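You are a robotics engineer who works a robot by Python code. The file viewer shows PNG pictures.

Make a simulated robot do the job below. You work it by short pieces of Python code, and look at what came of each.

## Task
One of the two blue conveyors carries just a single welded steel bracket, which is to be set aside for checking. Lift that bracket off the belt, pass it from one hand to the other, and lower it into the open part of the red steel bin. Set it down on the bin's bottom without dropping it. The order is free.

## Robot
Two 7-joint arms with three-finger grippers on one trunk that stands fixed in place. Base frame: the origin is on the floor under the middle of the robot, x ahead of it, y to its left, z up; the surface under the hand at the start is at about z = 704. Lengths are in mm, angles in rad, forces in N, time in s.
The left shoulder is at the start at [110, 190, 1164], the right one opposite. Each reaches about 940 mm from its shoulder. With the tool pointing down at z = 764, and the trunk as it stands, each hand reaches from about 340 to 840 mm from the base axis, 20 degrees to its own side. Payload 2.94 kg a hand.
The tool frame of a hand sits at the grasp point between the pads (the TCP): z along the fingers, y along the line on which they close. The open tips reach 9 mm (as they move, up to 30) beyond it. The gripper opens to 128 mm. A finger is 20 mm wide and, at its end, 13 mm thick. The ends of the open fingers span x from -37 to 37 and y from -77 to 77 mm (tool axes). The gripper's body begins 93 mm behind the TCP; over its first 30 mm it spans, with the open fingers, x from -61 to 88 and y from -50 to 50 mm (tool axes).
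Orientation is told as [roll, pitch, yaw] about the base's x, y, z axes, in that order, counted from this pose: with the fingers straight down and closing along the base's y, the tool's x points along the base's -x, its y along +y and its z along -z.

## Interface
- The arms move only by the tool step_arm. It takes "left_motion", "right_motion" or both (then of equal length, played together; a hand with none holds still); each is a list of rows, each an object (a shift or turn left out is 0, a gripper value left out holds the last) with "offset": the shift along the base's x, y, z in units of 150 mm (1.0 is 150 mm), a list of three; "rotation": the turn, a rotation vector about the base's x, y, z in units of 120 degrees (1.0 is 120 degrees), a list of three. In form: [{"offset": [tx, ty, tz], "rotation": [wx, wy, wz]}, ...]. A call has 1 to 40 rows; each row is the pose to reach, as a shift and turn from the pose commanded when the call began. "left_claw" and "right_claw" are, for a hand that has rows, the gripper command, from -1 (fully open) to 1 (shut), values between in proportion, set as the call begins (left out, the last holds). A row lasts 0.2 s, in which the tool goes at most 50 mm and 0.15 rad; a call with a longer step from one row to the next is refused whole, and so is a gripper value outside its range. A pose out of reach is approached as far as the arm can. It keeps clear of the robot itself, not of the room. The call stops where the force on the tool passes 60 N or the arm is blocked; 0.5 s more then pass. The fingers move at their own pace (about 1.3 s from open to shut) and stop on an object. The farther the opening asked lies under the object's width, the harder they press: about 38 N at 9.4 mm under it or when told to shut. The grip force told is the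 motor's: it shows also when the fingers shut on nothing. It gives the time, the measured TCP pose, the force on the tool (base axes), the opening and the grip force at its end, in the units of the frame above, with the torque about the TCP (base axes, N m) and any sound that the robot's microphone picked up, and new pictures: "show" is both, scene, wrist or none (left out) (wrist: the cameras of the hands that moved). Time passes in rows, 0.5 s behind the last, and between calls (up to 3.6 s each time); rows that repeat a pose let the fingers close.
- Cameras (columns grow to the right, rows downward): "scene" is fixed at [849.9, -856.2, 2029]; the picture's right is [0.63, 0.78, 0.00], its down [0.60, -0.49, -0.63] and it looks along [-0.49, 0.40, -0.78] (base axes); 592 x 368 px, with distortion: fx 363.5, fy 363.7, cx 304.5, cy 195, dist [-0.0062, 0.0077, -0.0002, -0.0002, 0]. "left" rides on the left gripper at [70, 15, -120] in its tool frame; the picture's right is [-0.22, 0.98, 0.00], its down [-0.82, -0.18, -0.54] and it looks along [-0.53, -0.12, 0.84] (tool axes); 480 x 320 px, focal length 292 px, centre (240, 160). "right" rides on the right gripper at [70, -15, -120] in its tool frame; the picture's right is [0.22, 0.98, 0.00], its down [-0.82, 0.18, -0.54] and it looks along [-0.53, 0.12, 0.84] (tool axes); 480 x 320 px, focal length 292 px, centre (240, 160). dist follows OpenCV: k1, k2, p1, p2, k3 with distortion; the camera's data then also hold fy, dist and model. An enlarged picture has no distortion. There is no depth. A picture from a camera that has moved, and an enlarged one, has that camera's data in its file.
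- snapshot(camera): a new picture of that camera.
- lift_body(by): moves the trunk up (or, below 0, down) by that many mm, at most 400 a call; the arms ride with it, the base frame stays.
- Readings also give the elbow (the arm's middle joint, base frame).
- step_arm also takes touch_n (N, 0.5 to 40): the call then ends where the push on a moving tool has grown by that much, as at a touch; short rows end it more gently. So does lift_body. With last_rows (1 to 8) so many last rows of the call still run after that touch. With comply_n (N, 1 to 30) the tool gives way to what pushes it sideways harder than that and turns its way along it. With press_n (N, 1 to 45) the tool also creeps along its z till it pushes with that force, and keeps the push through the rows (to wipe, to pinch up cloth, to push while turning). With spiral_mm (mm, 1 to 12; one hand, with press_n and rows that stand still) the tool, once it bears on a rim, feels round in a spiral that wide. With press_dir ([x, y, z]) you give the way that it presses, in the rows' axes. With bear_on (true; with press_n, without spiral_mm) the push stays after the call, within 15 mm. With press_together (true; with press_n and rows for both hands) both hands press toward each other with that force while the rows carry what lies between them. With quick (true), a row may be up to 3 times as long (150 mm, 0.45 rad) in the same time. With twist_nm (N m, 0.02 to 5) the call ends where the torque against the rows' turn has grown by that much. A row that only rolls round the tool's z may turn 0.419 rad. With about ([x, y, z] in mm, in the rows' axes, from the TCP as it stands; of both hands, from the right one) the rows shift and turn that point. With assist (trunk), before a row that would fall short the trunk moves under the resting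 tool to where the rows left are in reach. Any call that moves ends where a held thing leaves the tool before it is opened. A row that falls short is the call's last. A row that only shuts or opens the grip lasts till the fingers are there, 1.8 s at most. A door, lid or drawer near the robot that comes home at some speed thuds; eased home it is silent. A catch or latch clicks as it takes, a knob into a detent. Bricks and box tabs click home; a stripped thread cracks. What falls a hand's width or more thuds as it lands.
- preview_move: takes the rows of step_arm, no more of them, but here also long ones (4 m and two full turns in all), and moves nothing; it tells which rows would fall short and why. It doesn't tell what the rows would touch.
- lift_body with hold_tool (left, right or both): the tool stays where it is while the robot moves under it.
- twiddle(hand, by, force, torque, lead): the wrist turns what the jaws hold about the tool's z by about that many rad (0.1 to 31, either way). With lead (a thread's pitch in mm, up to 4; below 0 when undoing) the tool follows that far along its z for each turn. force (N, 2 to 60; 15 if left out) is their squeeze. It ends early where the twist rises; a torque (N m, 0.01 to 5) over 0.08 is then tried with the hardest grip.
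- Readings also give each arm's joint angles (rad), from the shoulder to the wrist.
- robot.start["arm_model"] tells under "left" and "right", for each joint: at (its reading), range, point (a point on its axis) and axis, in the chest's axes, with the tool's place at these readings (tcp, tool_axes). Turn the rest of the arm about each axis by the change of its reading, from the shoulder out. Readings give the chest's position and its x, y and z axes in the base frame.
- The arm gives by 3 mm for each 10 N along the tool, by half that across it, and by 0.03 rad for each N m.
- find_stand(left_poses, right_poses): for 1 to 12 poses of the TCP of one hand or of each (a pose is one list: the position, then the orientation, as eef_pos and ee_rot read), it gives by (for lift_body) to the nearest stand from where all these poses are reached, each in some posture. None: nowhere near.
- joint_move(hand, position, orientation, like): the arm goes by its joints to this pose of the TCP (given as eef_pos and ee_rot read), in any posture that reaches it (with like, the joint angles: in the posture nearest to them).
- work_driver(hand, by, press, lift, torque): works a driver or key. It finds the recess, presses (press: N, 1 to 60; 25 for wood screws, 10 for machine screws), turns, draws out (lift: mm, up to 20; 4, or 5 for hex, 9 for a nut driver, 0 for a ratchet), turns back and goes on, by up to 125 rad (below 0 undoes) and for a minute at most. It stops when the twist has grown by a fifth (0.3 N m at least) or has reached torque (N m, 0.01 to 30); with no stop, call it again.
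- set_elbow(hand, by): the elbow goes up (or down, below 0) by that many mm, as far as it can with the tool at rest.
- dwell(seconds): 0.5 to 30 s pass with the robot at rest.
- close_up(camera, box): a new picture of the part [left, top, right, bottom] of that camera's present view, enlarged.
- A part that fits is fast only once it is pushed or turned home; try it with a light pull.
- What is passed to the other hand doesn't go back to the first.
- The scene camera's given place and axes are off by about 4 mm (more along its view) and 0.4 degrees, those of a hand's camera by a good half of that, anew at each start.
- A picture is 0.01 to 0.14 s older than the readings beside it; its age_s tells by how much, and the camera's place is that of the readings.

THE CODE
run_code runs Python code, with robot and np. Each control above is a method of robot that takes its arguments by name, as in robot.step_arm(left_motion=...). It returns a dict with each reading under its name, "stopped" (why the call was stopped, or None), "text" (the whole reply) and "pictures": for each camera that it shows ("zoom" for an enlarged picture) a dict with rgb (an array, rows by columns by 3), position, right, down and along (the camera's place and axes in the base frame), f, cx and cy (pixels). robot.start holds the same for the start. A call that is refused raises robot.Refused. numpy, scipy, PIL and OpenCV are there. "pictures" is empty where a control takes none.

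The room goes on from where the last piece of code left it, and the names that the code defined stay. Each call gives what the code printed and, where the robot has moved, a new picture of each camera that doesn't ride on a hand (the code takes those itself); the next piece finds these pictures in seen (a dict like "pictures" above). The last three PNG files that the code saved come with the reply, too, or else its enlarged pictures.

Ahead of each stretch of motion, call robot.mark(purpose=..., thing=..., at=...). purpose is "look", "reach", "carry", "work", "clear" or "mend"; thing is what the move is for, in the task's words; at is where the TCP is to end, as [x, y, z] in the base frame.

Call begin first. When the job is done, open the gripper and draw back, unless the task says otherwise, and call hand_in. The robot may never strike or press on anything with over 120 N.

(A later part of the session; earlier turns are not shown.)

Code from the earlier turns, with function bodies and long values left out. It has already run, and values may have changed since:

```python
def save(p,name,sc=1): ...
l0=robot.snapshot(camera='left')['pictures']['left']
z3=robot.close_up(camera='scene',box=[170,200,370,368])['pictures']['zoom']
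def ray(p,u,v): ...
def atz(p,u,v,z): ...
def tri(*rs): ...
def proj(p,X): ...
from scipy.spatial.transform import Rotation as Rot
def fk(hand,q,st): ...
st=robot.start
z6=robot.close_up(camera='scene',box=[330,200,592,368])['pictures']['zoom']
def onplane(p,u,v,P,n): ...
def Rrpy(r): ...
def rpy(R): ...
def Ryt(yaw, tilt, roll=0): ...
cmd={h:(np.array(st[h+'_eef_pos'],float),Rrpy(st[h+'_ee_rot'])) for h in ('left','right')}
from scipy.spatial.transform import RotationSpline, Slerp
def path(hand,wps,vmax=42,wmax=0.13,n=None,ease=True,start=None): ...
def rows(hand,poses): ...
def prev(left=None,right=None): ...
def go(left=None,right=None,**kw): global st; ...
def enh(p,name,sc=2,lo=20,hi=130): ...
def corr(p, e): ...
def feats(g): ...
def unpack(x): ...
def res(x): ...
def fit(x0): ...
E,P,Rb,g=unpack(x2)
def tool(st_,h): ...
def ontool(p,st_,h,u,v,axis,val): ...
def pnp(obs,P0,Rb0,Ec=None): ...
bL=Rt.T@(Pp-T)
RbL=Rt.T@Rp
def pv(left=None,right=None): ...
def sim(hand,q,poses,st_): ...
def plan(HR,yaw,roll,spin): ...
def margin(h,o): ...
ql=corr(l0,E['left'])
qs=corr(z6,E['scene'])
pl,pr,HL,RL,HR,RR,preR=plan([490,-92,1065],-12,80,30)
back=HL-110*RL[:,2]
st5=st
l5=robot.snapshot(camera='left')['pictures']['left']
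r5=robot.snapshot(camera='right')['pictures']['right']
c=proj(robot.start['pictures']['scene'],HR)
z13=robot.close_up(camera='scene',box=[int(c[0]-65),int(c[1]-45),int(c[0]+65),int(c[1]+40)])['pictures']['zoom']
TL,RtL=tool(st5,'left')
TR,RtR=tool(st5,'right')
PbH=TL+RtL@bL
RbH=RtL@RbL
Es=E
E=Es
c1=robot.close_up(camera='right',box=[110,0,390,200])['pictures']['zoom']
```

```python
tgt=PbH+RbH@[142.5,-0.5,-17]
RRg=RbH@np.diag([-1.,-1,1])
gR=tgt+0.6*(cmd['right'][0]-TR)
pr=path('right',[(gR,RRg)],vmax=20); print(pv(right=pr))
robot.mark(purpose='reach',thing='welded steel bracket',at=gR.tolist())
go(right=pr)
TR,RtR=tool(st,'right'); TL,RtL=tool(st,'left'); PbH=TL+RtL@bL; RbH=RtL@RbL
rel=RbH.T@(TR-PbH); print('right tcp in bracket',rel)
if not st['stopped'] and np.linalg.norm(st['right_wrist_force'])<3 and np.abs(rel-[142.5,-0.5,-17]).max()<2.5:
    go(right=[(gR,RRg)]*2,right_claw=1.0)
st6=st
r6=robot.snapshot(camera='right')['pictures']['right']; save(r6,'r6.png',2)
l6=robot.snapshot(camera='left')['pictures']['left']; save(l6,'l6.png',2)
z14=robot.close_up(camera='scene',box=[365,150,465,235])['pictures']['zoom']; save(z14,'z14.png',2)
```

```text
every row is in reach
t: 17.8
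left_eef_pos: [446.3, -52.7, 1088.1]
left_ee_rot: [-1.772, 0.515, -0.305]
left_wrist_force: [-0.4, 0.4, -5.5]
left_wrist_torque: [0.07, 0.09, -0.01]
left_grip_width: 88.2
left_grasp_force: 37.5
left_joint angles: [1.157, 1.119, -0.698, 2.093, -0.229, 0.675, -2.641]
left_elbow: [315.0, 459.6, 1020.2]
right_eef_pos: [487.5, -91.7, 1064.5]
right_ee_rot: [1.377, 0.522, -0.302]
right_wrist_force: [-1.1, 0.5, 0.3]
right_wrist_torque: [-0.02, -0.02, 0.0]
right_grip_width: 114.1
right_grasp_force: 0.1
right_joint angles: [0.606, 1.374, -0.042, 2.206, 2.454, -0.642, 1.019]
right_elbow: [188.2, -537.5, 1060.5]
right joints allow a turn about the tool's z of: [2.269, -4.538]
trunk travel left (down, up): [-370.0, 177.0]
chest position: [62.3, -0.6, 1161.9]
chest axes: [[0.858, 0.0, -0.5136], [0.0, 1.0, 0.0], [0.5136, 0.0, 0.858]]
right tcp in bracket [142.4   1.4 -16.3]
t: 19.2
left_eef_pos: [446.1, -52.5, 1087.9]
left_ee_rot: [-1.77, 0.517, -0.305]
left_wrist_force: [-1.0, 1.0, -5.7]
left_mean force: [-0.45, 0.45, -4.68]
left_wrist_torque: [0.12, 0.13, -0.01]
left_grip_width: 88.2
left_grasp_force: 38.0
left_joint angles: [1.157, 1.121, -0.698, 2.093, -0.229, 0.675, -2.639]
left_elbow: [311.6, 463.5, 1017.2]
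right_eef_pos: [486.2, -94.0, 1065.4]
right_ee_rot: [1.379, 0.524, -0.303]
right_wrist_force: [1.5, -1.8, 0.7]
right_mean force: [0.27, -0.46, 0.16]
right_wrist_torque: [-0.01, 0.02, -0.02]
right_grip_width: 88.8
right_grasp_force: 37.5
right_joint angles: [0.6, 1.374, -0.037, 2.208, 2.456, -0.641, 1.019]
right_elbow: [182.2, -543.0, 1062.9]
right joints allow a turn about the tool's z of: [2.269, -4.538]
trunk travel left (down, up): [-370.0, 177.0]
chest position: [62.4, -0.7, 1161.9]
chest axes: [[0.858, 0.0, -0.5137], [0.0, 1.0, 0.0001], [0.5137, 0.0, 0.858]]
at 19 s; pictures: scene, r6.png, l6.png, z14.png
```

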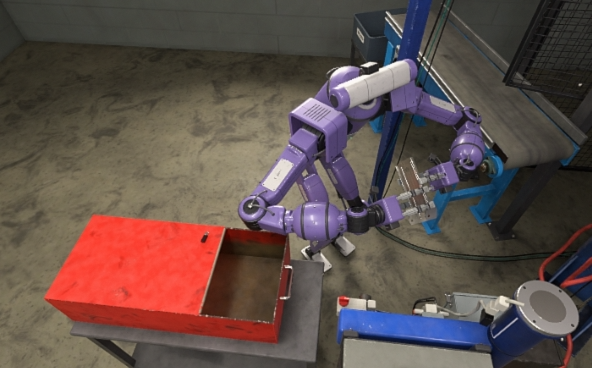

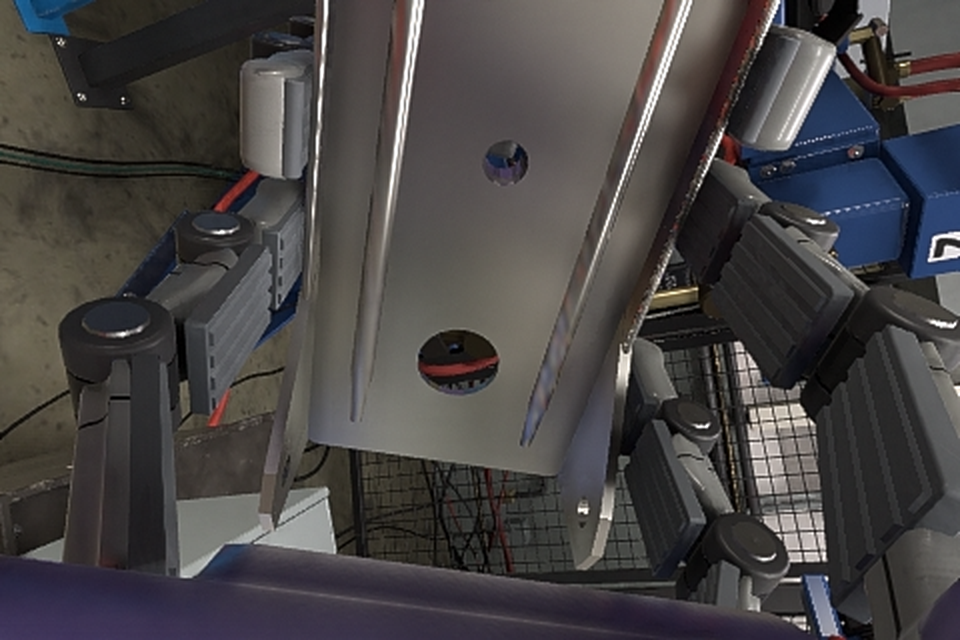

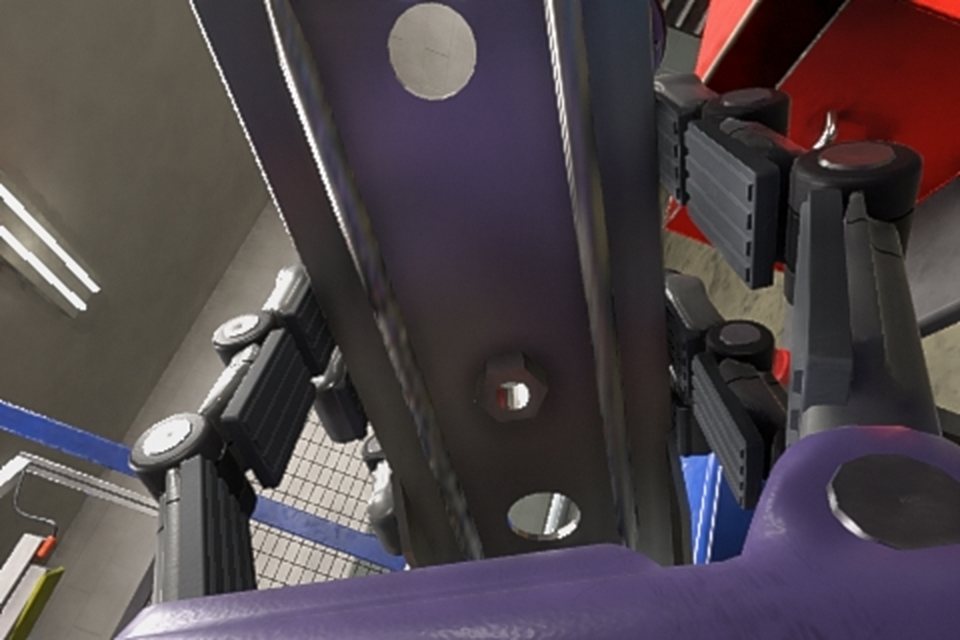

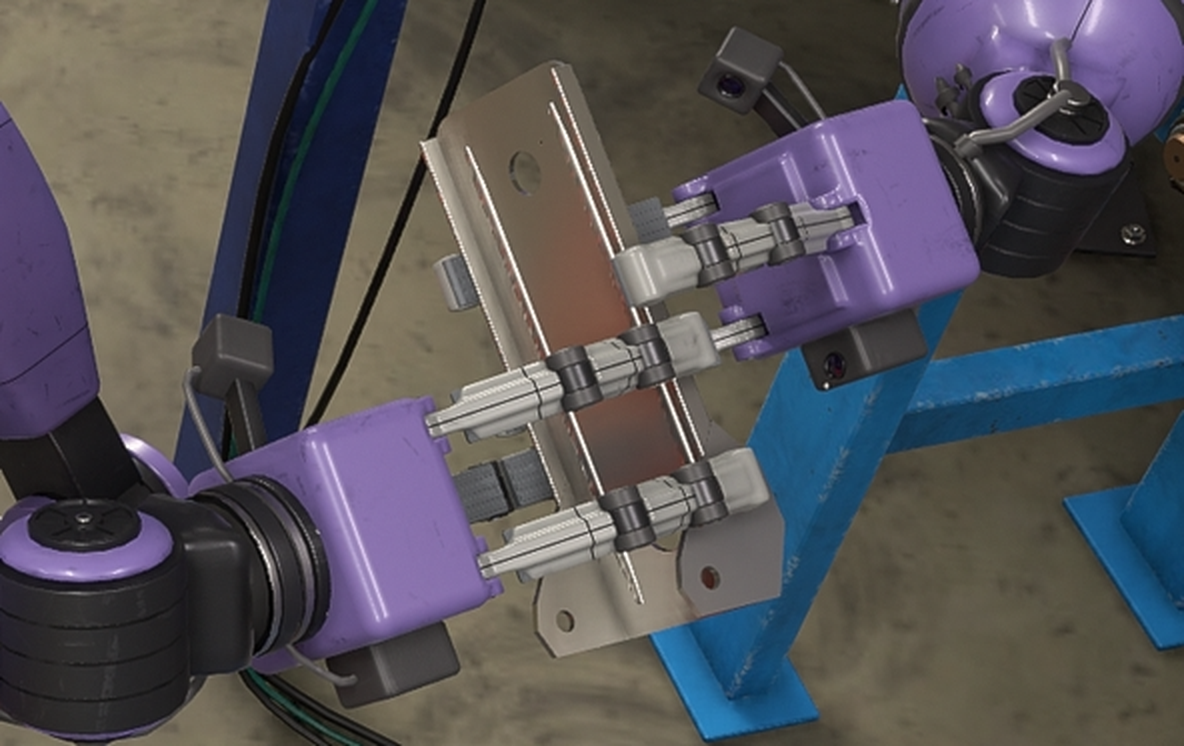

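```python
TR,RtR=tool(st6,'right'); TL,RtL=tool(st6,'left'); PbH=TL+RtL@bL; RbH=RtL@RbL
bR=RtR.T@(PbH-TR); RbR=RtR.T@RbH; print('bracket in right tool',bR,np.round(RbR,3).tolist())
robot.mark(purpose='clear',thing='welded steel bracket',at=cmd['left'][0].tolist())
go(left=[cmd['left']],left_claw=-1.0)
st7=st
r7=robot.snapshot(camera='right')['pictures']['right']; save(r7,'r7.png',2)
q3=corr(z3,E['scene'])
C=[atz(q3,u/2,v/2,899) for u,v in [(397,125),(670,150),(605,541),(285,508)]]; BC=np.mean(C,0); print(C,BC)
print([np.degrees(np.arctan2(*(C[(i+1)%4]-C[i])[[1,0]])) for i in range(4)])
n=np.cross(C[1]-C[0],[0,0,1])
print('bottom',onplane(q3,368/2,235/2,C[0],n),onplane(q3,645/2,261/2,C[0],n))
Rf=Ryt(-45,5)
ctr=Rf@(bR+RbR@[103.5,0,0])
hov=np.array([BC[0]-ctr[0],BC[1]-ctr[1],985.]); print('hover',hov)
p0,Rc=cmd['right']
sl=Slerp([0,1],Rot.from_matrix([Rc,Rf]))
pr=path('right',[(p0-55*Rc[:,2],sl(0.02).as_matrix()),([405,-440,1045],sl(0.6).as_matrix()),(hov,Rf)])
backL=cmd['left'][0]-120*cmd['left'][1][:,2]+[0,0,15]
plb=path('left',[(backL,cmd['left'][1])],vmax=26); plb+= [plb[-1]]*(len(pr)-len(plb))
dn=[(hov-[0,0,d],Rf) for d in (80,160,260)]
print(len(pr),pv(plb+[plb[-1]]*3,pr+dn))
o=sim('right',st['right_joint angles'],pr+dn,st)
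cor=np.array([[s,w,n_] for s in(-6,213) for w in (-45,45) for n_ in (15,-10)])
for (p,R),(q,e,er) in zip(pr+dn,o):
    print(p,'low',round((p+(bR+cor@RbR.T)@R.T)[:,2].min()),'wrist',p-238*R[:,2],'elbow',e,np.round(q,2).tolist())
o=sim('left',st['left_joint angles'],plb,st); print(o[-1])
```

```text
bracket in right tool [141.6   0.4  19.3] [[-1.0, -0.005, -0.002], [0.005, -1.0, 0.001], [-0.002, 0.001, 1.0]]
t: 20.4
left_eef_pos: [446.5, -52.5, 1087.9]
left_ee_rot: [-1.774, 0.515, -0.308]
left_wrist_force: [0.1, 0.2, 0.3]
left_mean force: [-0.16, 0.26, -1.55]
left_wrist_torque: [-0.02, -0.02, -0.01]
left_grip_width: 127.8
left_grasp_force: 0.0
left_joint angles: [1.155, 1.117, -0.695, 2.091, -0.229, 0.677, -2.642]
left_elbow: [315.3, 461.0, 1018.0]
right_eef_pos: [488.2, -91.9, 1065.3]
right_ee_rot: [1.376, 0.52, -0.308]
right_wrist_force: [-0.5, 0.4, -0.2]
right_mean force: [0.48, -0.04, 0.07]
right_wrist_torque: [-0.08, -0.07, -0.01]
right_grip_width: 88.8
right_grasp_force: 37.4
right_joint angles: [0.602, 1.375, -0.04, 2.208, 2.452, -0.641, 1.018]
right_elbow: [184.5, -541.2, 1060.8]
left joints allow a turn about the tool's z of: [1.222, -2.269]
trunk travel left (down, up): [-370.0, 177.0]
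chest position: [62.4, -0.6, 1161.9]
chest axes: [[0.858, 0.0, -0.5137], [0.0, 1.0, 0.0], [0.5137, 0.0, 0.858]]
[array([  66.9, -613.4,  899. ]), array([ 230.8, -448.6,  899. ]), array([ 464.2, -680.8,  899. ]), array([ 302.2, -845.7,  899. ])] [ 266.  -647.1  899. ]
[np.float64(45.14979846893518), np.float64(-44.84997912282131), np.float64(-134.48957481664988), np.float64(135.35666144924832)]
bottom [  23.5 -657.   705.5] [ 209.  -470.5  706.9]
hover [ 291.1 -673.3  985. ]
17 every row is in reach
[ 483.8 -108.5 1068.7] low 990 wrist [ 435.3 -337.9 1109.5] elbow [ 172.1 -544.6 1065.5] [0.53, 1.38, 0.04, 2.2, 2.49, -0.68, 1.0]
[ 477.4 -138.6 1073.9] low 995 wrist [ 428.8 -367.3 1118.4] elbow [ 149.2 -550.4 1071.4] [0.41, 1.39, 0.19, 2.17, 2.53, -0.77, 0.97]
[ 468.6 -179.3 1073.6] low 994 wrist [ 419.7 -405.4 1129.5] elbow [ 121.5 -556.  1081.3] [0.25, 1.4, 0.37, 2.13, 2.56, -0.88, 0.95]
[ 460.  -219.9 1071.5] low 991 wrist [ 410.9 -440.4 1146.6] elbow [  99.5 -559.8 1094.8] [0.12, 1.41, 0.53, 2.08, 2.54, -1.0, 0.95]
[ 451.3 -260.5 1068.3] low 987 wrist [ 402.6 -471.3 1167.5] elbow [  82.9 -561.9 1108.2] [0.01, 1.42, 0.68, 2.03, 2.49, -1.13, 0.98]
[ 442.5 -300.6 1064.1] low 984 wrist [ 394.8 -497.  1189.8] elbow [  71.2 -563.  1120.1] [-0.08, 1.43, 0.8, 1.98, 2.42, -1.25, 1.0]
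[ 433.7 -338.2 1059.4] low 981 wrist [ 387.8 -516.7 1210. ] elbow [  63.3 -563.5 1129.8] [-0.14, 1.43, 0.9, 1.94, 2.35, -1.37, 1.01]
[ 424.4 -374.6 1054.5] low 980 wrist [ 381.  -532.3 1227.4] elbow [  57.1 -563.6 1137.6] [-0.19, 1.44, 0.99, 1.9, 2.26, -1.47, 1.01]
[ 413.9 -411.7 1049.2] low 979 wrist [ 373.7 -545.9 1241.5] elbow [  51.2 -563.4 1143.7] [-0.24, 1.44, 1.05, 1.87, 2.17, -1.56, 1.0]
[ 401.4 -450.6 1043.4] low 980 wrist [ 365.  -559.8 1251.7] elbow [  44.  -562.9 1147.4] [-0.28, 1.43, 1.11, 1.85, 2.07, -1.65, 0.97]
[ 387.  -489.  1036.5] low 979 wrist [ 354.3 -575.  1256. ] elbow [  34.8 -562.  1148. ] [-0.31, 1.41, 1.16, 1.82, 1.97, -1.72, 0.92]
[ 370.9 -526.5 1028.3] low 976 wrist [ 341.7 -591.4 1255.4] elbow [  23.8 -560.6 1146.5] [-0.35, 1.39, 1.19, 1.8, 1.87, -1.76, 0.85]
[ 353.4 -563.1 1019. ] low 972 wrist [ 327.6 -608.6 1251.2] elbow [  11.4 -558.6 1144.2] [-0.38, 1.36, 1.22, 1.77, 1.78, -1.79, 0.77]
[ 334.7 -598.9 1008.9] low 968 wrist [ 312.2 -625.7 1244.3] elbow [  -1.6 -555.9 1141.6] [-0.41, 1.32, 1.23, 1.75, 1.68, -1.8, 0.69]
[ 314.9 -633.9  998.1] low 955 wrist [ 295.9 -642.  1235.2] elbow [ -15.1 -552.7 1139.3] [-0.44, 1.29, 1.24, 1.73, 1.59, -1.79, 0.61]
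[ 299.5 -659.7  989.6] low 944 wrist [ 283.2 -653.2 1227. ] elbow [ -25.4 -549.9 1137.9] [-0.47, 1.26, 1.24, 1.71, 1.52, -1.77, 0.55]
[ 291.1 -673.3  985. ] low 938 wrist [ 276.4 -658.7 1222.1] elbow [ -31.  -548.3 1137.2] [-0.48, 1.25, 1.24, 1.71, 1.48, -1.76, 0.53]
[ 291.1 -673.3  905. ] low 858 wrist [ 276.4 -658.7 1142.1] elbow [ -39.6 -543.4 1113.5] [-0.44, 1.2, 1.04, 1.72, 1.41, -1.59, 0.53]
[ 291.1 -673.3  825. ] low 778 wrist [ 276.4 -658.7 1062.1] elbow [ -38.4 -539.6 1088. ] [-0.37, 1.16, 0.83, 1.69, 1.34, -1.44, 0.52]
[ 291.1 -673.3  725. ] low 678 wrist [ 276.4 -658.7  962.1] elbow [ -25.1 -533.8 1048.7] [-0.25, 1.12, 0.56, 1.58, 1.24, -1.26, 0.5]
(array([ 1. ,  1.3, -0.5,  2. , -0.1,  1. , -2.7]), array([ 259. ,  507.7, 1048.3]), np.float64(0.0001308471643728677))
at 20 s; pictures: scene, r7.png
```

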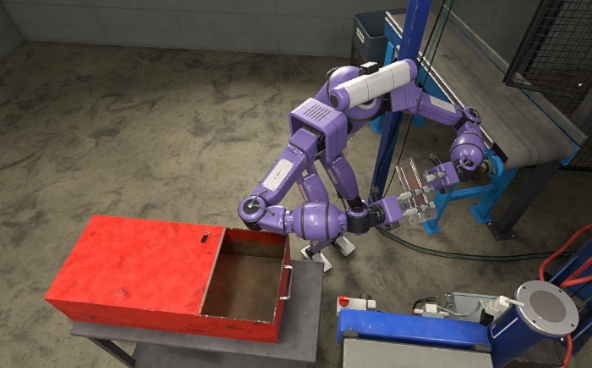

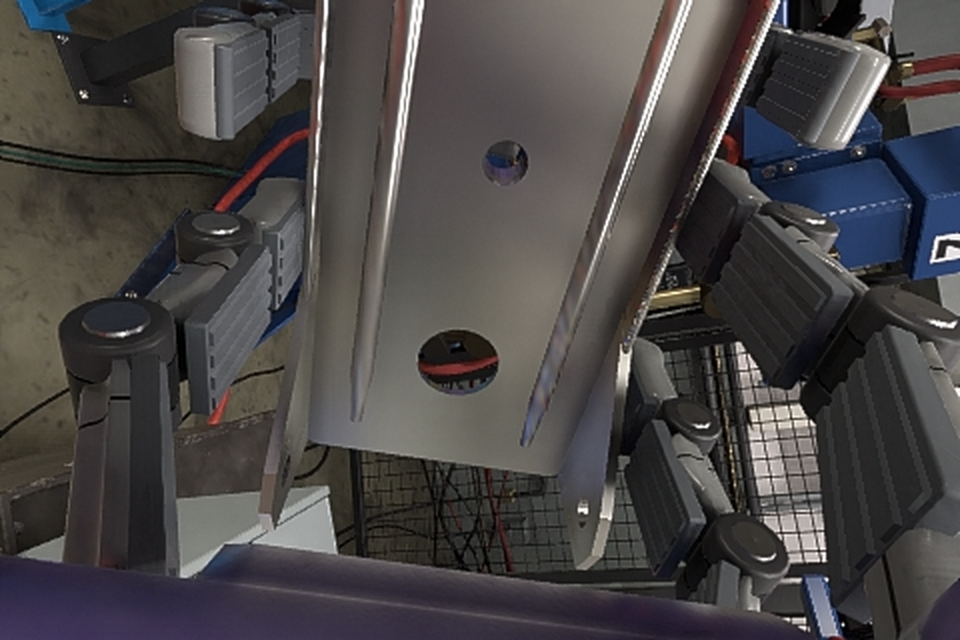

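```python
s_=robot.snapshot(camera='left'); print(s_['text']); save(s_['pictures']['left'],'l7.png',2)
z15=robot.close_up(camera='scene',box=[365,150,465,235])['pictures']['zoom']; save(z15,'z15.png',2)
```

```text
taken
at 20 s; pictures: l7.png, z15.png
```

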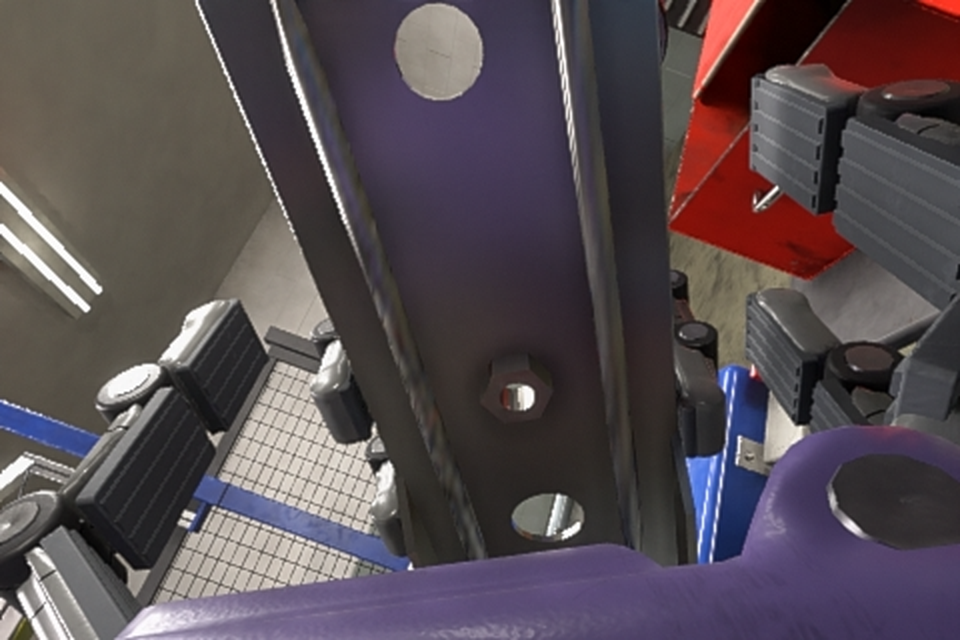

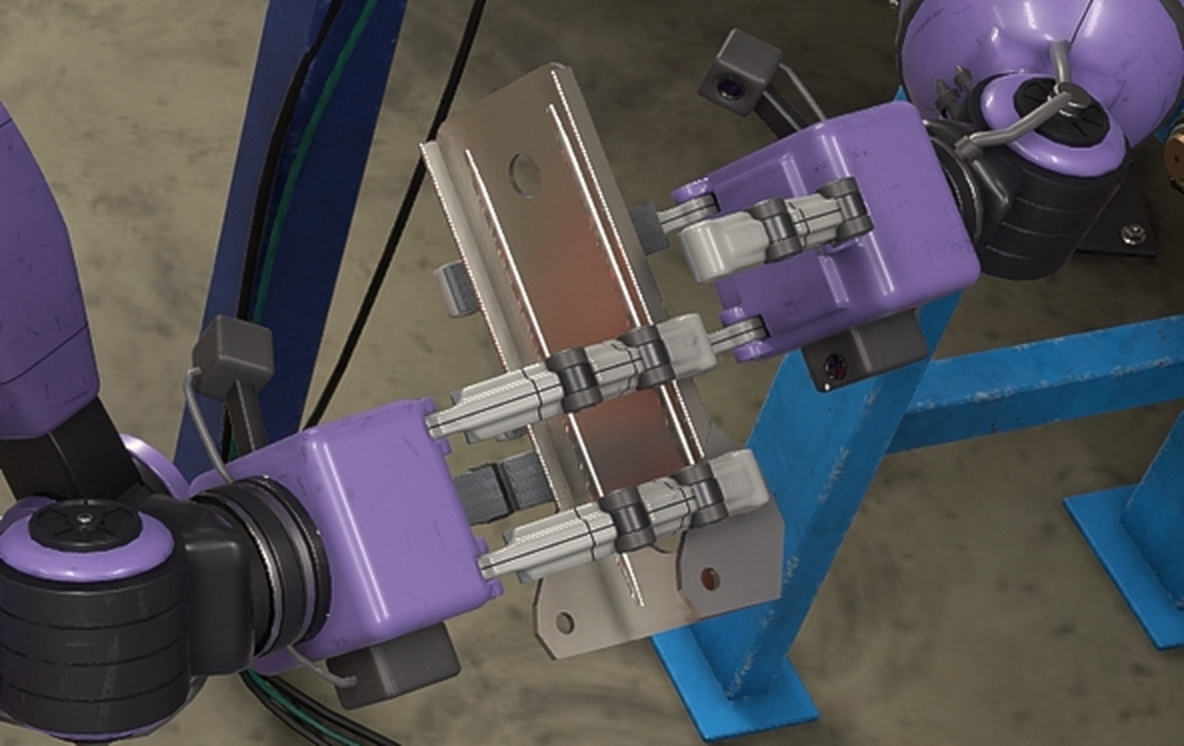

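```python
robot.mark(purpose='carry',thing='welded steel bracket',at=hov.tolist())
go(left=plb,right=pr)
st8=st
r8=robot.snapshot(camera='right')['pictures']['right']; save(r8,'r8.png',2)
z16=robot.close_up(camera='scene',box=[160,190,360,350])['pictures']['zoom']; save(z16,'z16.png',2)
```

```text
t: 24.3
left_eef_pos: [469.2, 62.4, 1084.7]
left_ee_rot: [-1.774, 0.515, -0.308]
left_wrist_force: [0.3, 0.6, 0.6]
left_wrist_torque: [0.01, 0.01, -0.02]
left_grip_width: 127.8
left_grasp_force: 0.1
left_joint angles: [0.939, 1.26, -0.459, 1.958, -0.141, 1.004, -2.67]
left_elbow: [254.5, 508.1, 1034.6]
right_eef_pos: [290.5, -673.5, 985.7]
right_ee_rot: [0.001, -0.091, -0.782]
right_wrist_force: [0.0, -0.4, -4.0]
right_wrist_torque: [-0.1, -0.05, 0.0]
right_grip_width: 88.8
right_grasp_force: 37.6
right_joint angles: [-0.492, 1.25, 1.25, 1.707, 1.485, -1.747, 0.518]
right_elbow: [-31.6, -545.3, 1141.1]
left joints allow a turn about the tool's z of: [1.222, -3.84]
right joints allow a turn about the tool's z of: [2.443, -0.698]
trunk travel left (down, up): [-370.0, 177.0]
chest position: [61.7, 0.2, 1162.0]
chest axes: [[0.8576, 0.0001, -0.5143], [0.0, 1.0, 0.0003], [0.5143, -0.0003, 0.8576]]
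at 24 s; pictures: scene, r8.png, z16.png
```

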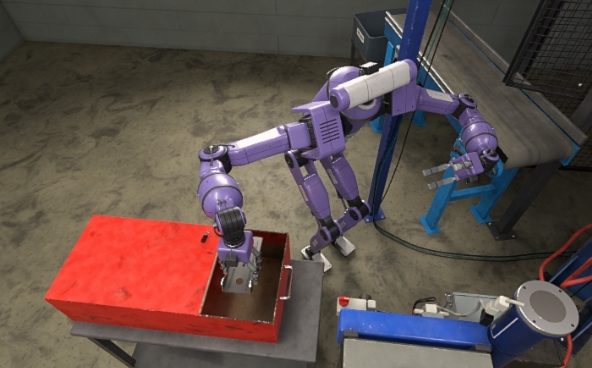

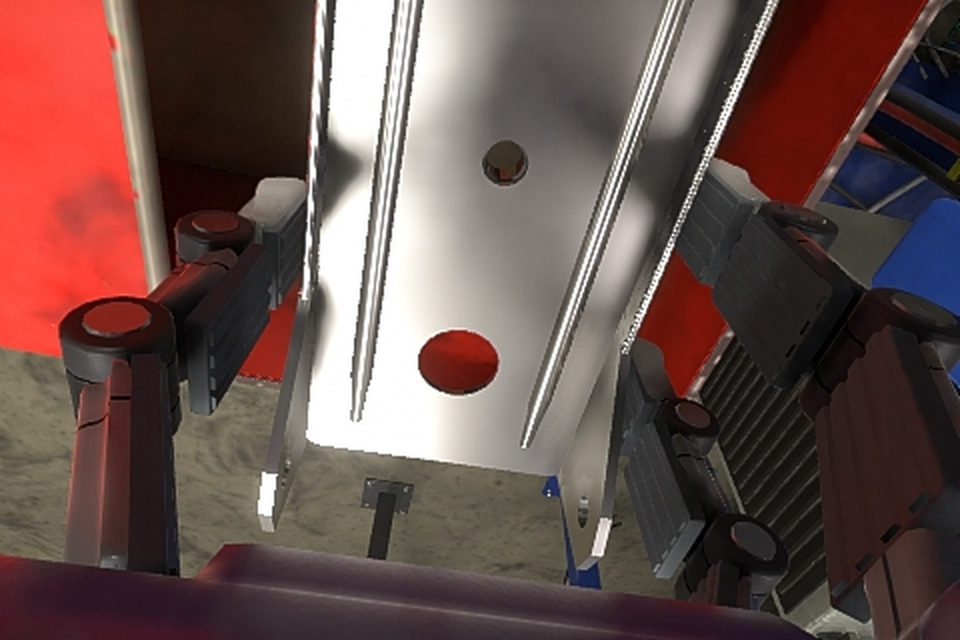

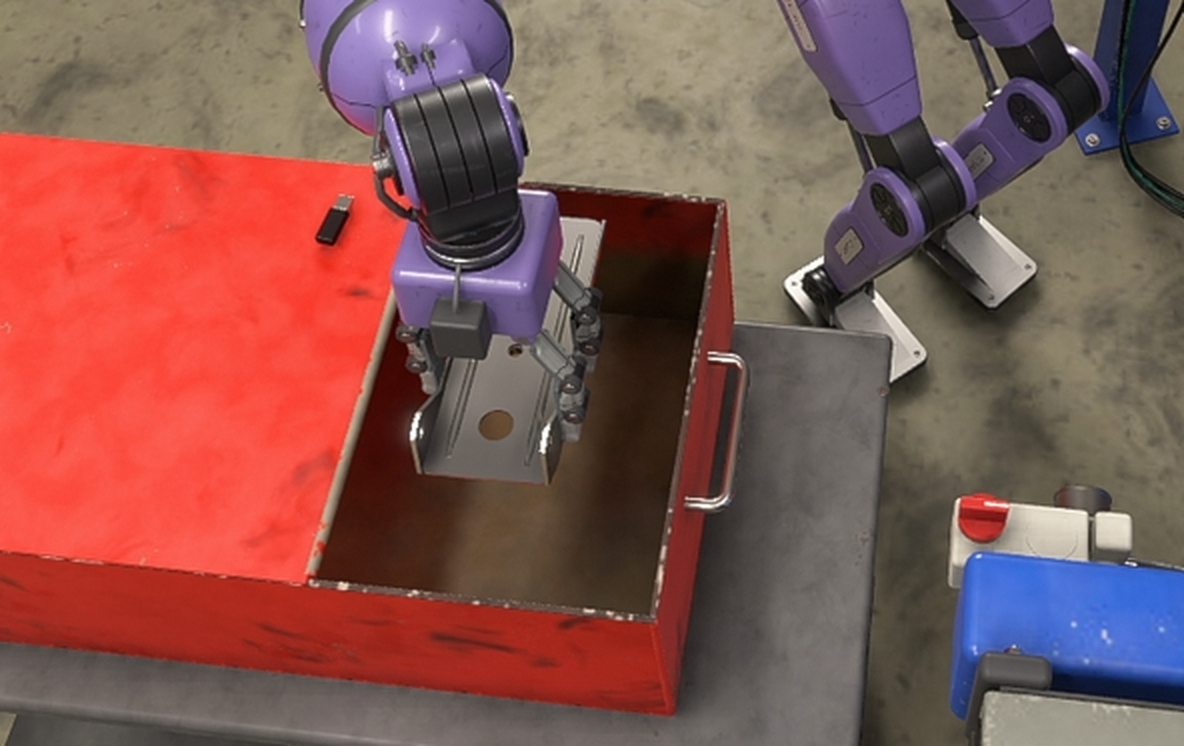

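```python
q=corr(r8,E['right']); ua=np.array([0.7071,-0.7071,0]); va=np.array([0.7071,0.7071,0])
def inbin(X): return np.array([(X-BC)@ua,(X-BC)@va,X[2]])
for nm,uv in [('hinge',(140,0)),('hinge',(168,270)),('side rim',(925,0)),('side rim',(690,392)),('far rim',(260,378))]: print(nm,inbin(atz(q,uv[0]/2,uv[1]/2,899)))
print('floor at far wall',inbin(onplane(q,200/2,165/2,BC+164*ua,ua)))
TR,RtR=tool(st8,'right')
print([inbin(TR+RtR@(bR+RbR@c_)) for c_ in ([-6,44,0],[-6,-44,0],[213,44,0],[213,-44,0],[163.8,43,14.8],[105,0,8.5])])
```

```text
hinge [  10.6 -114.5  899. ]
hinge [ 112.3 -116.3  899. ]
side rim [-42.1 118.1 899. ]
side rim [126.9 121.1 899. ]
far rim [166.2 -79.6 899. ]
floor at far wall [ 164.  -181.1  707. ]
[array([-108.9,  -45.5,  953. ]), array([-109.6,   42.5,  953.1]), array([109.2, -43.8, 973.2]), array([108.4,  44.2, 973.3]), array([ 61.5, -43.1, 953.9]), array([  2.1,  -0.6, 954.8])]
at 24 s; pictures: none, as the robot has not moved
```

```python
low=np.array([hov[0]+1,hov[1]+1,754.])
robot.mark(purpose='carry',thing='welded steel bracket',at=[low[0],low[1],738.])
go(right=path('right',[(low,Rf)],vmax=34))
if not st['stopped'] and st['right_wrist_force'][2]<-2.5:
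    go(right=[(low-[0,0,d],Rf) for d in (3,6,8.5,11,13,15,17,19,21,23,25)],touch_n=3.0)
st9=st
r9=robot.snapshot(camera='right')['pictures']['right']; save(r9,'r9.png',2)
z17=robot.close_up(camera='scene',box=[180,200,330,340])['pictures']['zoom']; save(z17,'z17.png',2)
```

```text
t: 26.7
left_eef_pos: [469.2, 62.6, 1084.4]
left_ee_rot: [-1.774, 0.515, -0.308]
left_wrist_force: [-0.5, -0.7, -0.3]
left_wrist_torque: [0.0, -0.03, -0.03]
left_grip_width: 127.8
left_grasp_force: 0.1
left_joint angles: [0.937, 1.258, -0.461, 1.957, -0.143, 1.005, -2.672]
left_elbow: [255.5, 504.9, 1034.2]
right_eef_pos: [291.7, -674.3, 753.3]
right_ee_rot: [0.0, -0.09, -0.782]
right_wrist_force: [0.7, -0.3, -4.1]
right_wrist_torque: [-0.08, -0.11, 0.02]
right_grip_width: 88.8
right_grasp_force: 37.9
right_joint angles: [-0.276, 1.124, 0.641, 1.62, 1.257, -1.316, 0.499]
right_elbow: [-31.4, -535.9, 1056.5]
right joints allow a turn about the tool's z of: [3.142, -3.491]
trunk travel left (down, up): [-370.0, 177.0]
chest position: [62.7, -0.2, 1162.7]
chest axes: [[0.8582, 0.0001, -0.5132], [0.0, 1.0, 0.0002], [0.5132, -0.0002, 0.8582]]
t: 28.9
left_eef_pos: [469.1, 62.7, 1084.5]
left_ee_rot: [-1.774, 0.515, -0.308]
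left_wrist_force: [-0.1, 0.6, 0.3]
left_wrist_torque: [0.04, -0.01, 0.0]
left_grip_width: 127.8
left_grasp_force: 0.1
left_joint angles: [0.937, 1.258, -0.461, 1.957, -0.143, 1.005, -2.672]
left_elbow: [255.5, 504.9, 1034.2]
right_eef_pos: [292.7, -671.0, 740.5]
right_ee_rot: [0.006, -0.085, -0.781]
right_wrist_force: [-0.8, -0.2, -4.2]
right_wrist_torque: [-0.08, -0.11, 0.0]
right_grip_width: 88.8
right_grasp_force: 38.2
right_joint angles: [-0.251, 1.117, 0.606, 1.599, 1.248, -1.299, 0.49]
right_elbow: [-26.5, -533.2, 1050.6]
right joints allow a turn about the tool's z of: [3.491, -3.491]
trunk travel left (down, up): [-370.0, 177.0]
chest position: [62.7, -0.1, 1162.7]
chest axes: [[0.8583, 0.0001, -0.5132], [0.0, 1.0, 0.0001], [0.5132, -0.0001, 0.8583]]
stopped in row 8 (right hand): the force on the tool changed by as much as was asked; the commanded pose now lies on the row's line, as far along as the tool got
!! cmd reset right
at 29 s; pictures: scene, r9.png, z17.png
```

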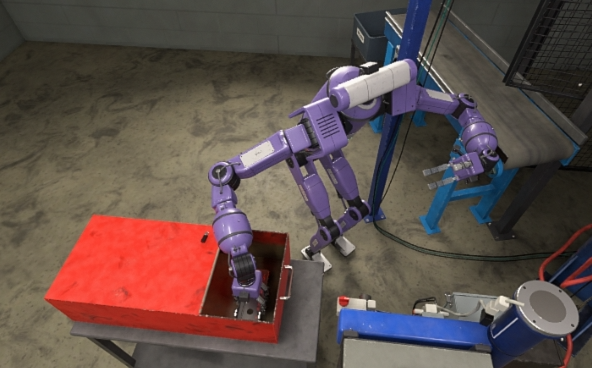

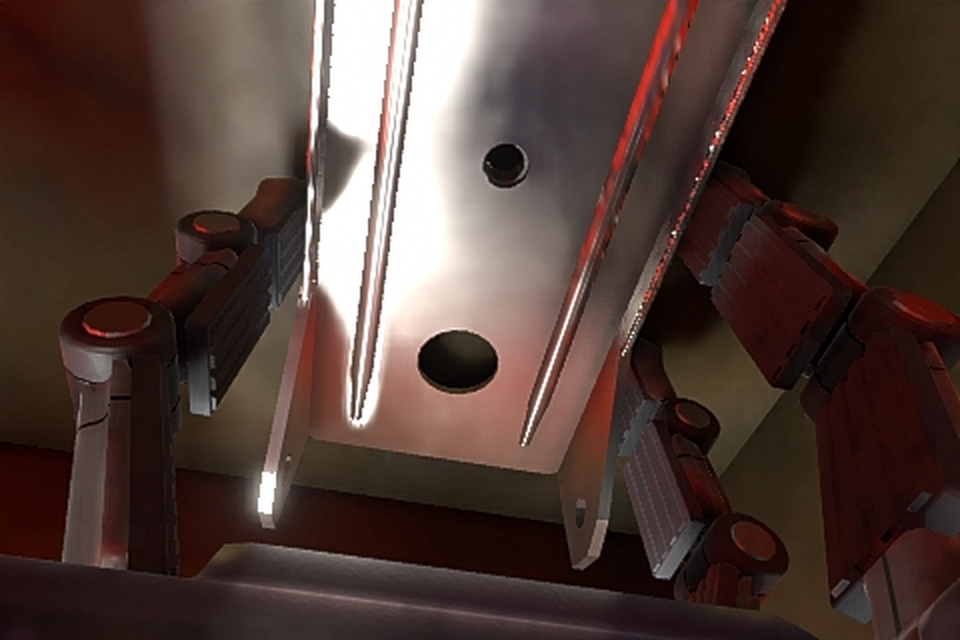

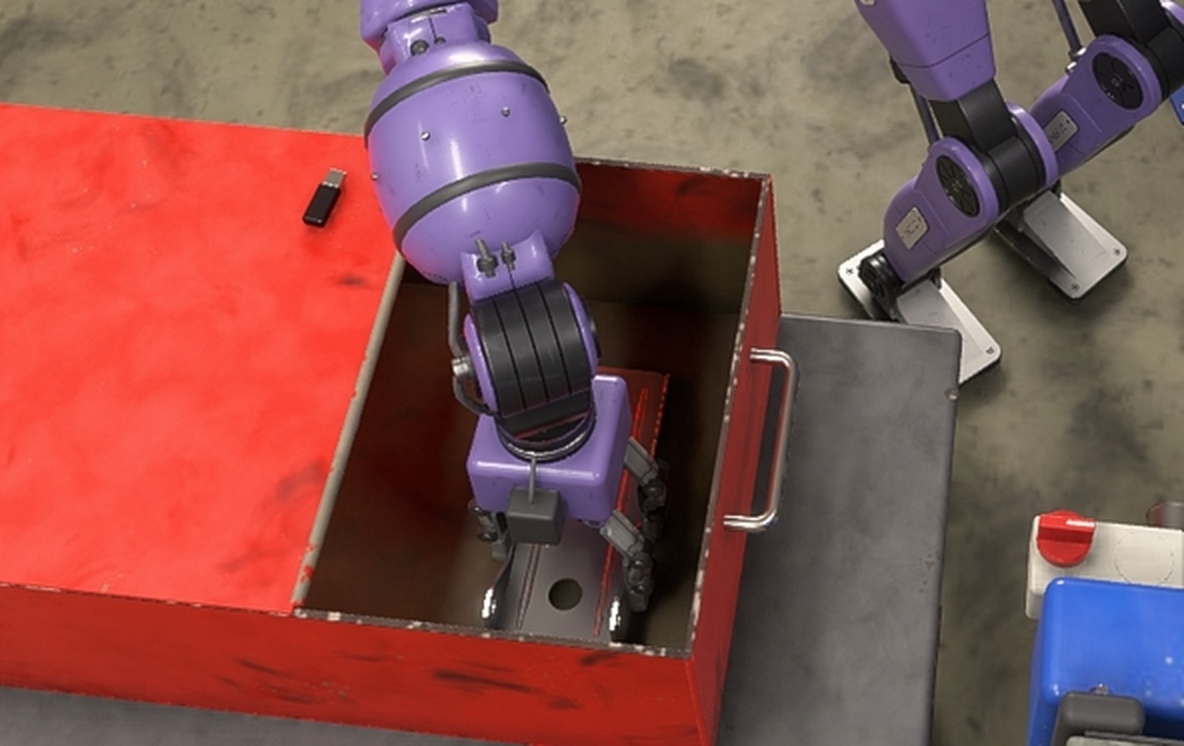

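```python
cmd['right']=(np.array([low[0],low[1],740.5]),Rf)
p=cmd['right'][0]
robot.mark(purpose='carry',thing='welded steel bracket',at=(p-[0,0,2]).tolist())
go(right=[(p-[0,0,1],Rf),(p-[0,0,2],Rf),(p-[0,0,2],Rf)])
r10=robot.snapshot(camera='right')['pictures']['right']; save(r10,'r10.png',2)
```

```text
t: 29.6
left_eef_pos: [469.0, 62.7, 1084.6]
left_ee_rot: [-1.774, 0.515, -0.308]
left_wrist_force: [-0.2, -0.4, 0.5]
left_wrist_torque: [-0.01, -0.01, 0.02]
left_grip_width: 127.8
left_grasp_force: 0.1
left_joint angles: [0.937, 1.258, -0.461, 1.957, -0.143, 1.005, -2.672]
left_elbow: [255.5, 504.9, 1034.2]
right_eef_pos: [292.7, -670.9, 740.1]
right_ee_rot: [0.002, -0.085, -0.784]
right_wrist_force: [-0.4, -0.7, -1.2]
right_wrist_torque: [0.17, 0.07, 0.08]
right_grip_width: 88.8
right_grasp_force: 37.6
right_joint angles: [-0.25, 1.117, 0.604, 1.599, 1.246, -1.299, 0.494]
right_elbow: [-28.1, -534.9, 1048.6]
right joints allow a turn about the tool's z of: [3.491, -3.491]
trunk travel left (down, up): [-370.0, 177.0]
chest position: [62.6, 0.0, 1162.8]
chest axes: [[0.8583, 0.0, -0.5131], [0.0, 1.0, 0.0001], [0.5131, -0.0001, 0.8583]]
at 30 s; pictures: scene, r10.png
```

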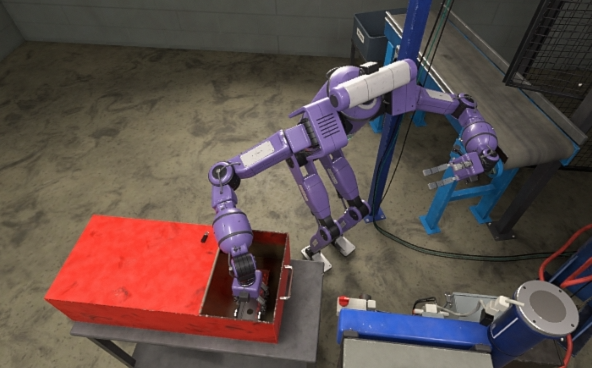

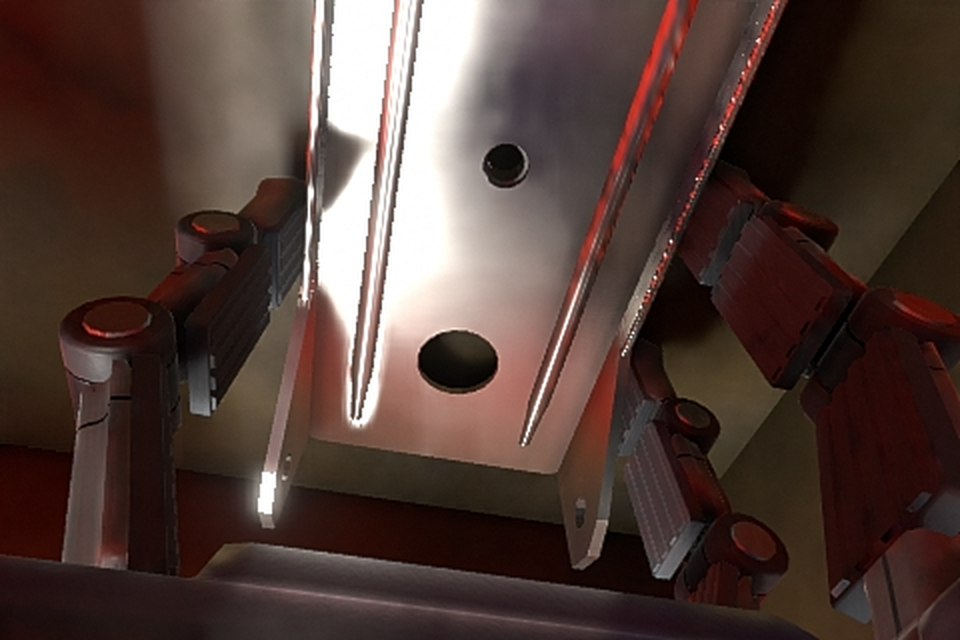

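```python
q=corr(r10,E['right']); q8=corr(r8,E['right'])
for w in (162,166,170):
    print(w,'far wall foot',[inbin(onplane(q,u/2,v/2,BC+w*ua,ua)) for u,v in [(5,445),(300,486),(555,523)]],inbin(onplane(q8,200/2,165/2,BC+w*ua,ua)))
for w in (116,119.5):
    print(w,'side wall foot',[inbin(onplane(q,u/2,v/2,BC+w*va,va)) for u,v in [(957,160),(872,274),(725,472)]])
TR,RtR=tool(st,'right')
print([inbin(TR+RtR@(bR+RbR@c_)) for c_ in ([-6,44,0],[163.8,43,14.8],[105,0,8.5])])
# rib height from the earlier views
enh(r10,'r10e.png',lo=0,hi=90)
```

```text
162 far wall foot [array([ 162. , -153. ,  710.4]), array([162. , -43.7, 709.8]), array([162. ,  62.2, 710. ])] [ 162.  -179.6  710.7]
166 far wall foot [array([ 166. , -155.7,  707.6]), array([166. , -44.3, 707.1]), array([166. ,  63.7, 707.3])] [ 166.  -182.7  703.2]
170 far wall foot [array([ 170. , -158.4,  704.9]), array([170. , -44.9, 704.3]), array([170. ,  65.2, 704.5])] [ 170.  -185.9  695.7]
116 side wall foot [array([-12.6, 116. , 708.1]), array([ 22.7, 116. , 708.4]), array([115. , 116. , 709.4])]
119.5 side wall foot [array([-11.8, 119.5, 704.2]), array([ 24.5, 119.5, 704.5]), array([119.3, 119.5, 705.5])]
[array([-109.5,  -41.8,  708.2]), array([ 61. , -39.8, 708.1]), array([  1.6,   2.9, 709.4])]
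at 30 s; pictures: r10e.png
```

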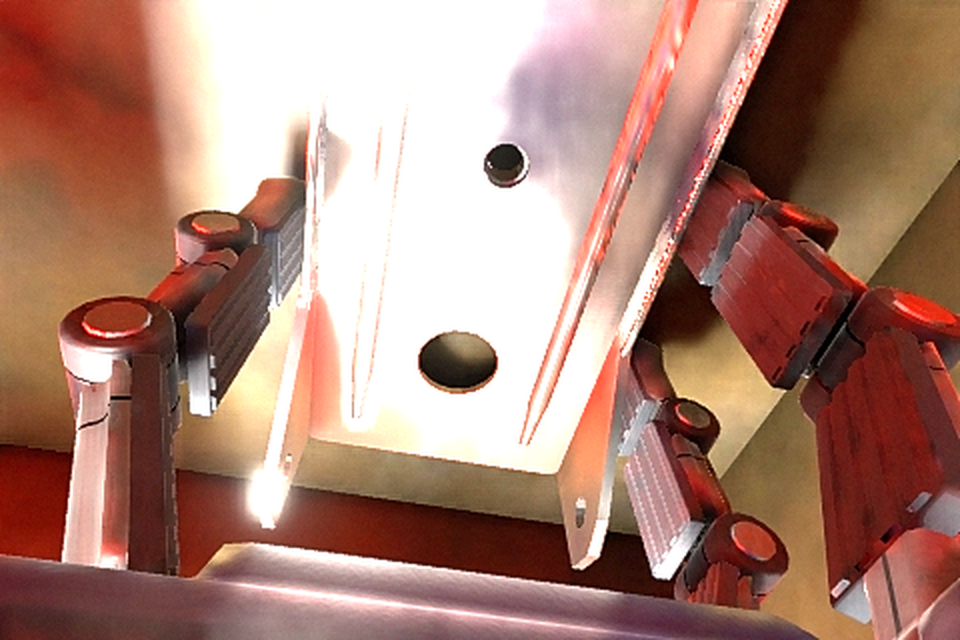

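```python
out=np.array([low[0],low[1],1030.])
robot.mark(purpose='clear',thing='welded steel bracket',at=out.tolist())
go(right=[cmd['right']],right_claw=-1.0)
r11=robot.snapshot(camera='right')['pictures']['right']; save(r11,'r11.png',2)
up=path('right',[(out,Rf)],vmax=38); t_=pv(right=up); print(t_)
if not st['stopped'] and st['right_grip_width']>120 and np.linalg.norm(st['right_wrist_force'])<3 and 'every row' in t_:
    go(right=up)
r12=robot.snapshot(camera='right')['pictures']['right']; save(r12,'r12.png',2)
z18=robot.close_up(camera='scene',box=[170,200,370,368])['pictures']['zoom']; save(z18,'z18.png',2)
```

```text
t: 30.6
left_eef_pos: [469.2, 62.8, 1084.5]
left_ee_rot: [-1.774, 0.515, -0.308]
left_wrist_force: [-0.1, 0.3, 0.2]
left_mean force: [0.02, -0.18, -0.17]
left_wrist_torque: [0.01, 0.01, 0.01]
left_grip_width: 127.8
left_grasp_force: 0.0
left_joint angles: [0.937, 1.258, -0.461, 1.957, -0.143, 1.005, -2.672]
left_elbow: [255.5, 504.9, 1034.2]
right_eef_pos: [293.0, -671.0, 736.9]
right_ee_rot: [0.001, -0.086, -0.784]
right_wrist_force: [0.9, 0.5, -0.1]
right_mean force: [-0.04, -0.16, 0.34]
right_wrist_torque: [0.01, 0.02, -0.03]
right_grip_width: 128.0
right_grasp_force: 0.1
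right_joint angles: [-0.248, 1.115, 0.599, 1.599, 1.241, -1.295, 0.497]
right_elbow: [-27.2, -530.3, 1051.0]
right joints allow a turn about the tool's z of: [3.491, -3.491]
trunk travel left (down, up): [-370.0, 177.0]
chest position: [62.7, 0.0, 1162.7]
chest axes: [[0.8583, 0.0, -0.5132], [0.0, 1.0, 0.0], [0.5132, 0.0, 0.8583]]
every row is in reach
t: 33.0
left_eef_pos: [469.1, 62.8, 1084.6]
left_ee_rot: [-1.774, 0.515, -0.308]
left_wrist_force: [0.3, -0.2, 0.0]
left_wrist_torque: [0.02, 0.0, -0.01]
left_grip_width: 127.8
left_grasp_force: 0.0
left_joint angles: [0.939, 1.26, -0.459, 1.958, -0.141, 1.004, -2.67]
left_elbow: [254.4, 504.7, 1033.8]
right_eef_pos: [290.6, -671.5, 1029.7]
right_ee_rot: [0.001, -0.086, -0.784]
right_wrist_force: [-0.6, 0.0, -0.5]
right_wrist_torque: [0.01, 0.01, 0.01]
right_grip_width: 128.0
right_grasp_force: 0.1
right_joint angles: [-0.508, 1.29, 1.356, 1.679, 1.518, -1.84, 0.524]
right_elbow: [-26.0, -551.0, 1154.0]
right joints allow a turn about the tool's z of: [2.443, 0.0]
trunk travel left (down, up): [-370.0, 177.0]
chest position: [62.1, 0.3, 1161.9]
chest axes: [[0.8578, 0.0, -0.514], [0.0, 1.0, 0.0], [0.514, 0.0, 0.8578]]
at 33 s; pictures: scene, r11.png, r12.png, z18.png
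```

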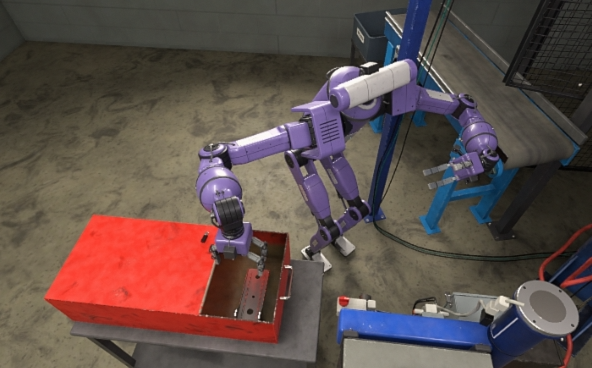

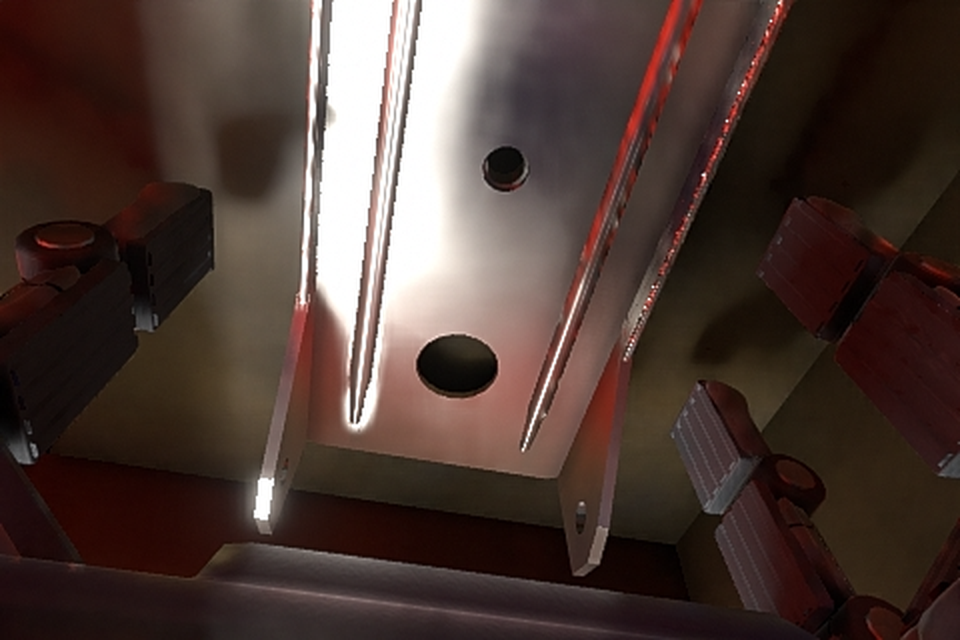

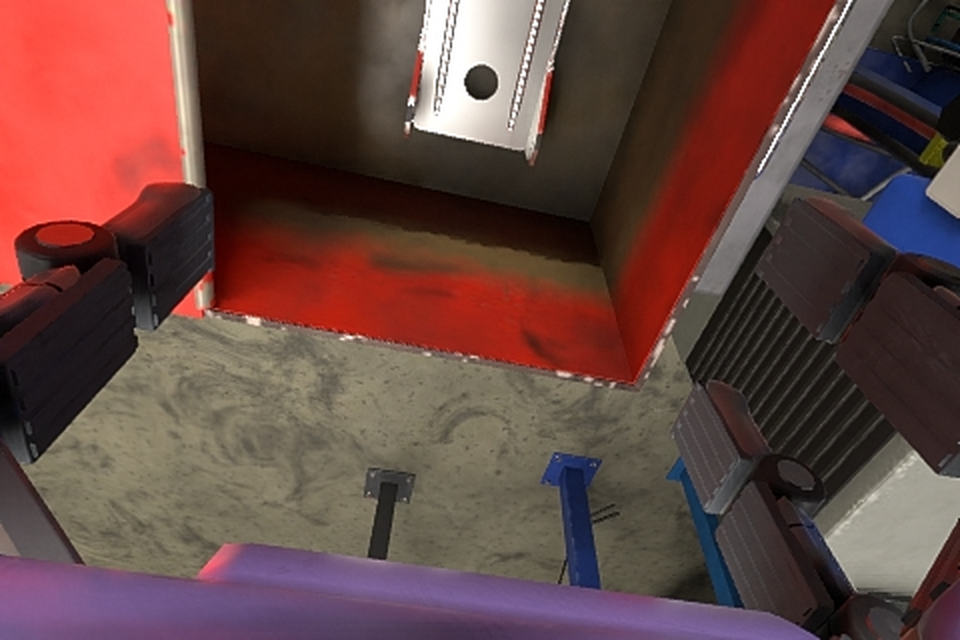

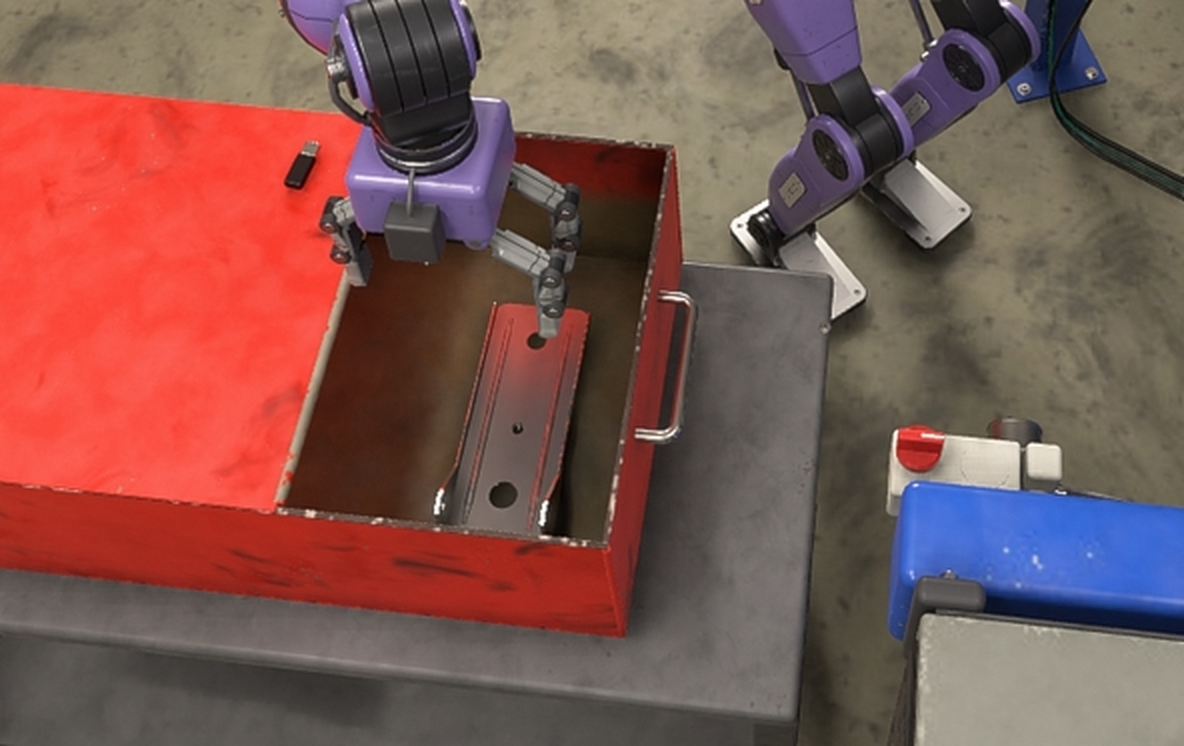

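Request:
hand_in()

```text
Handed in.
```

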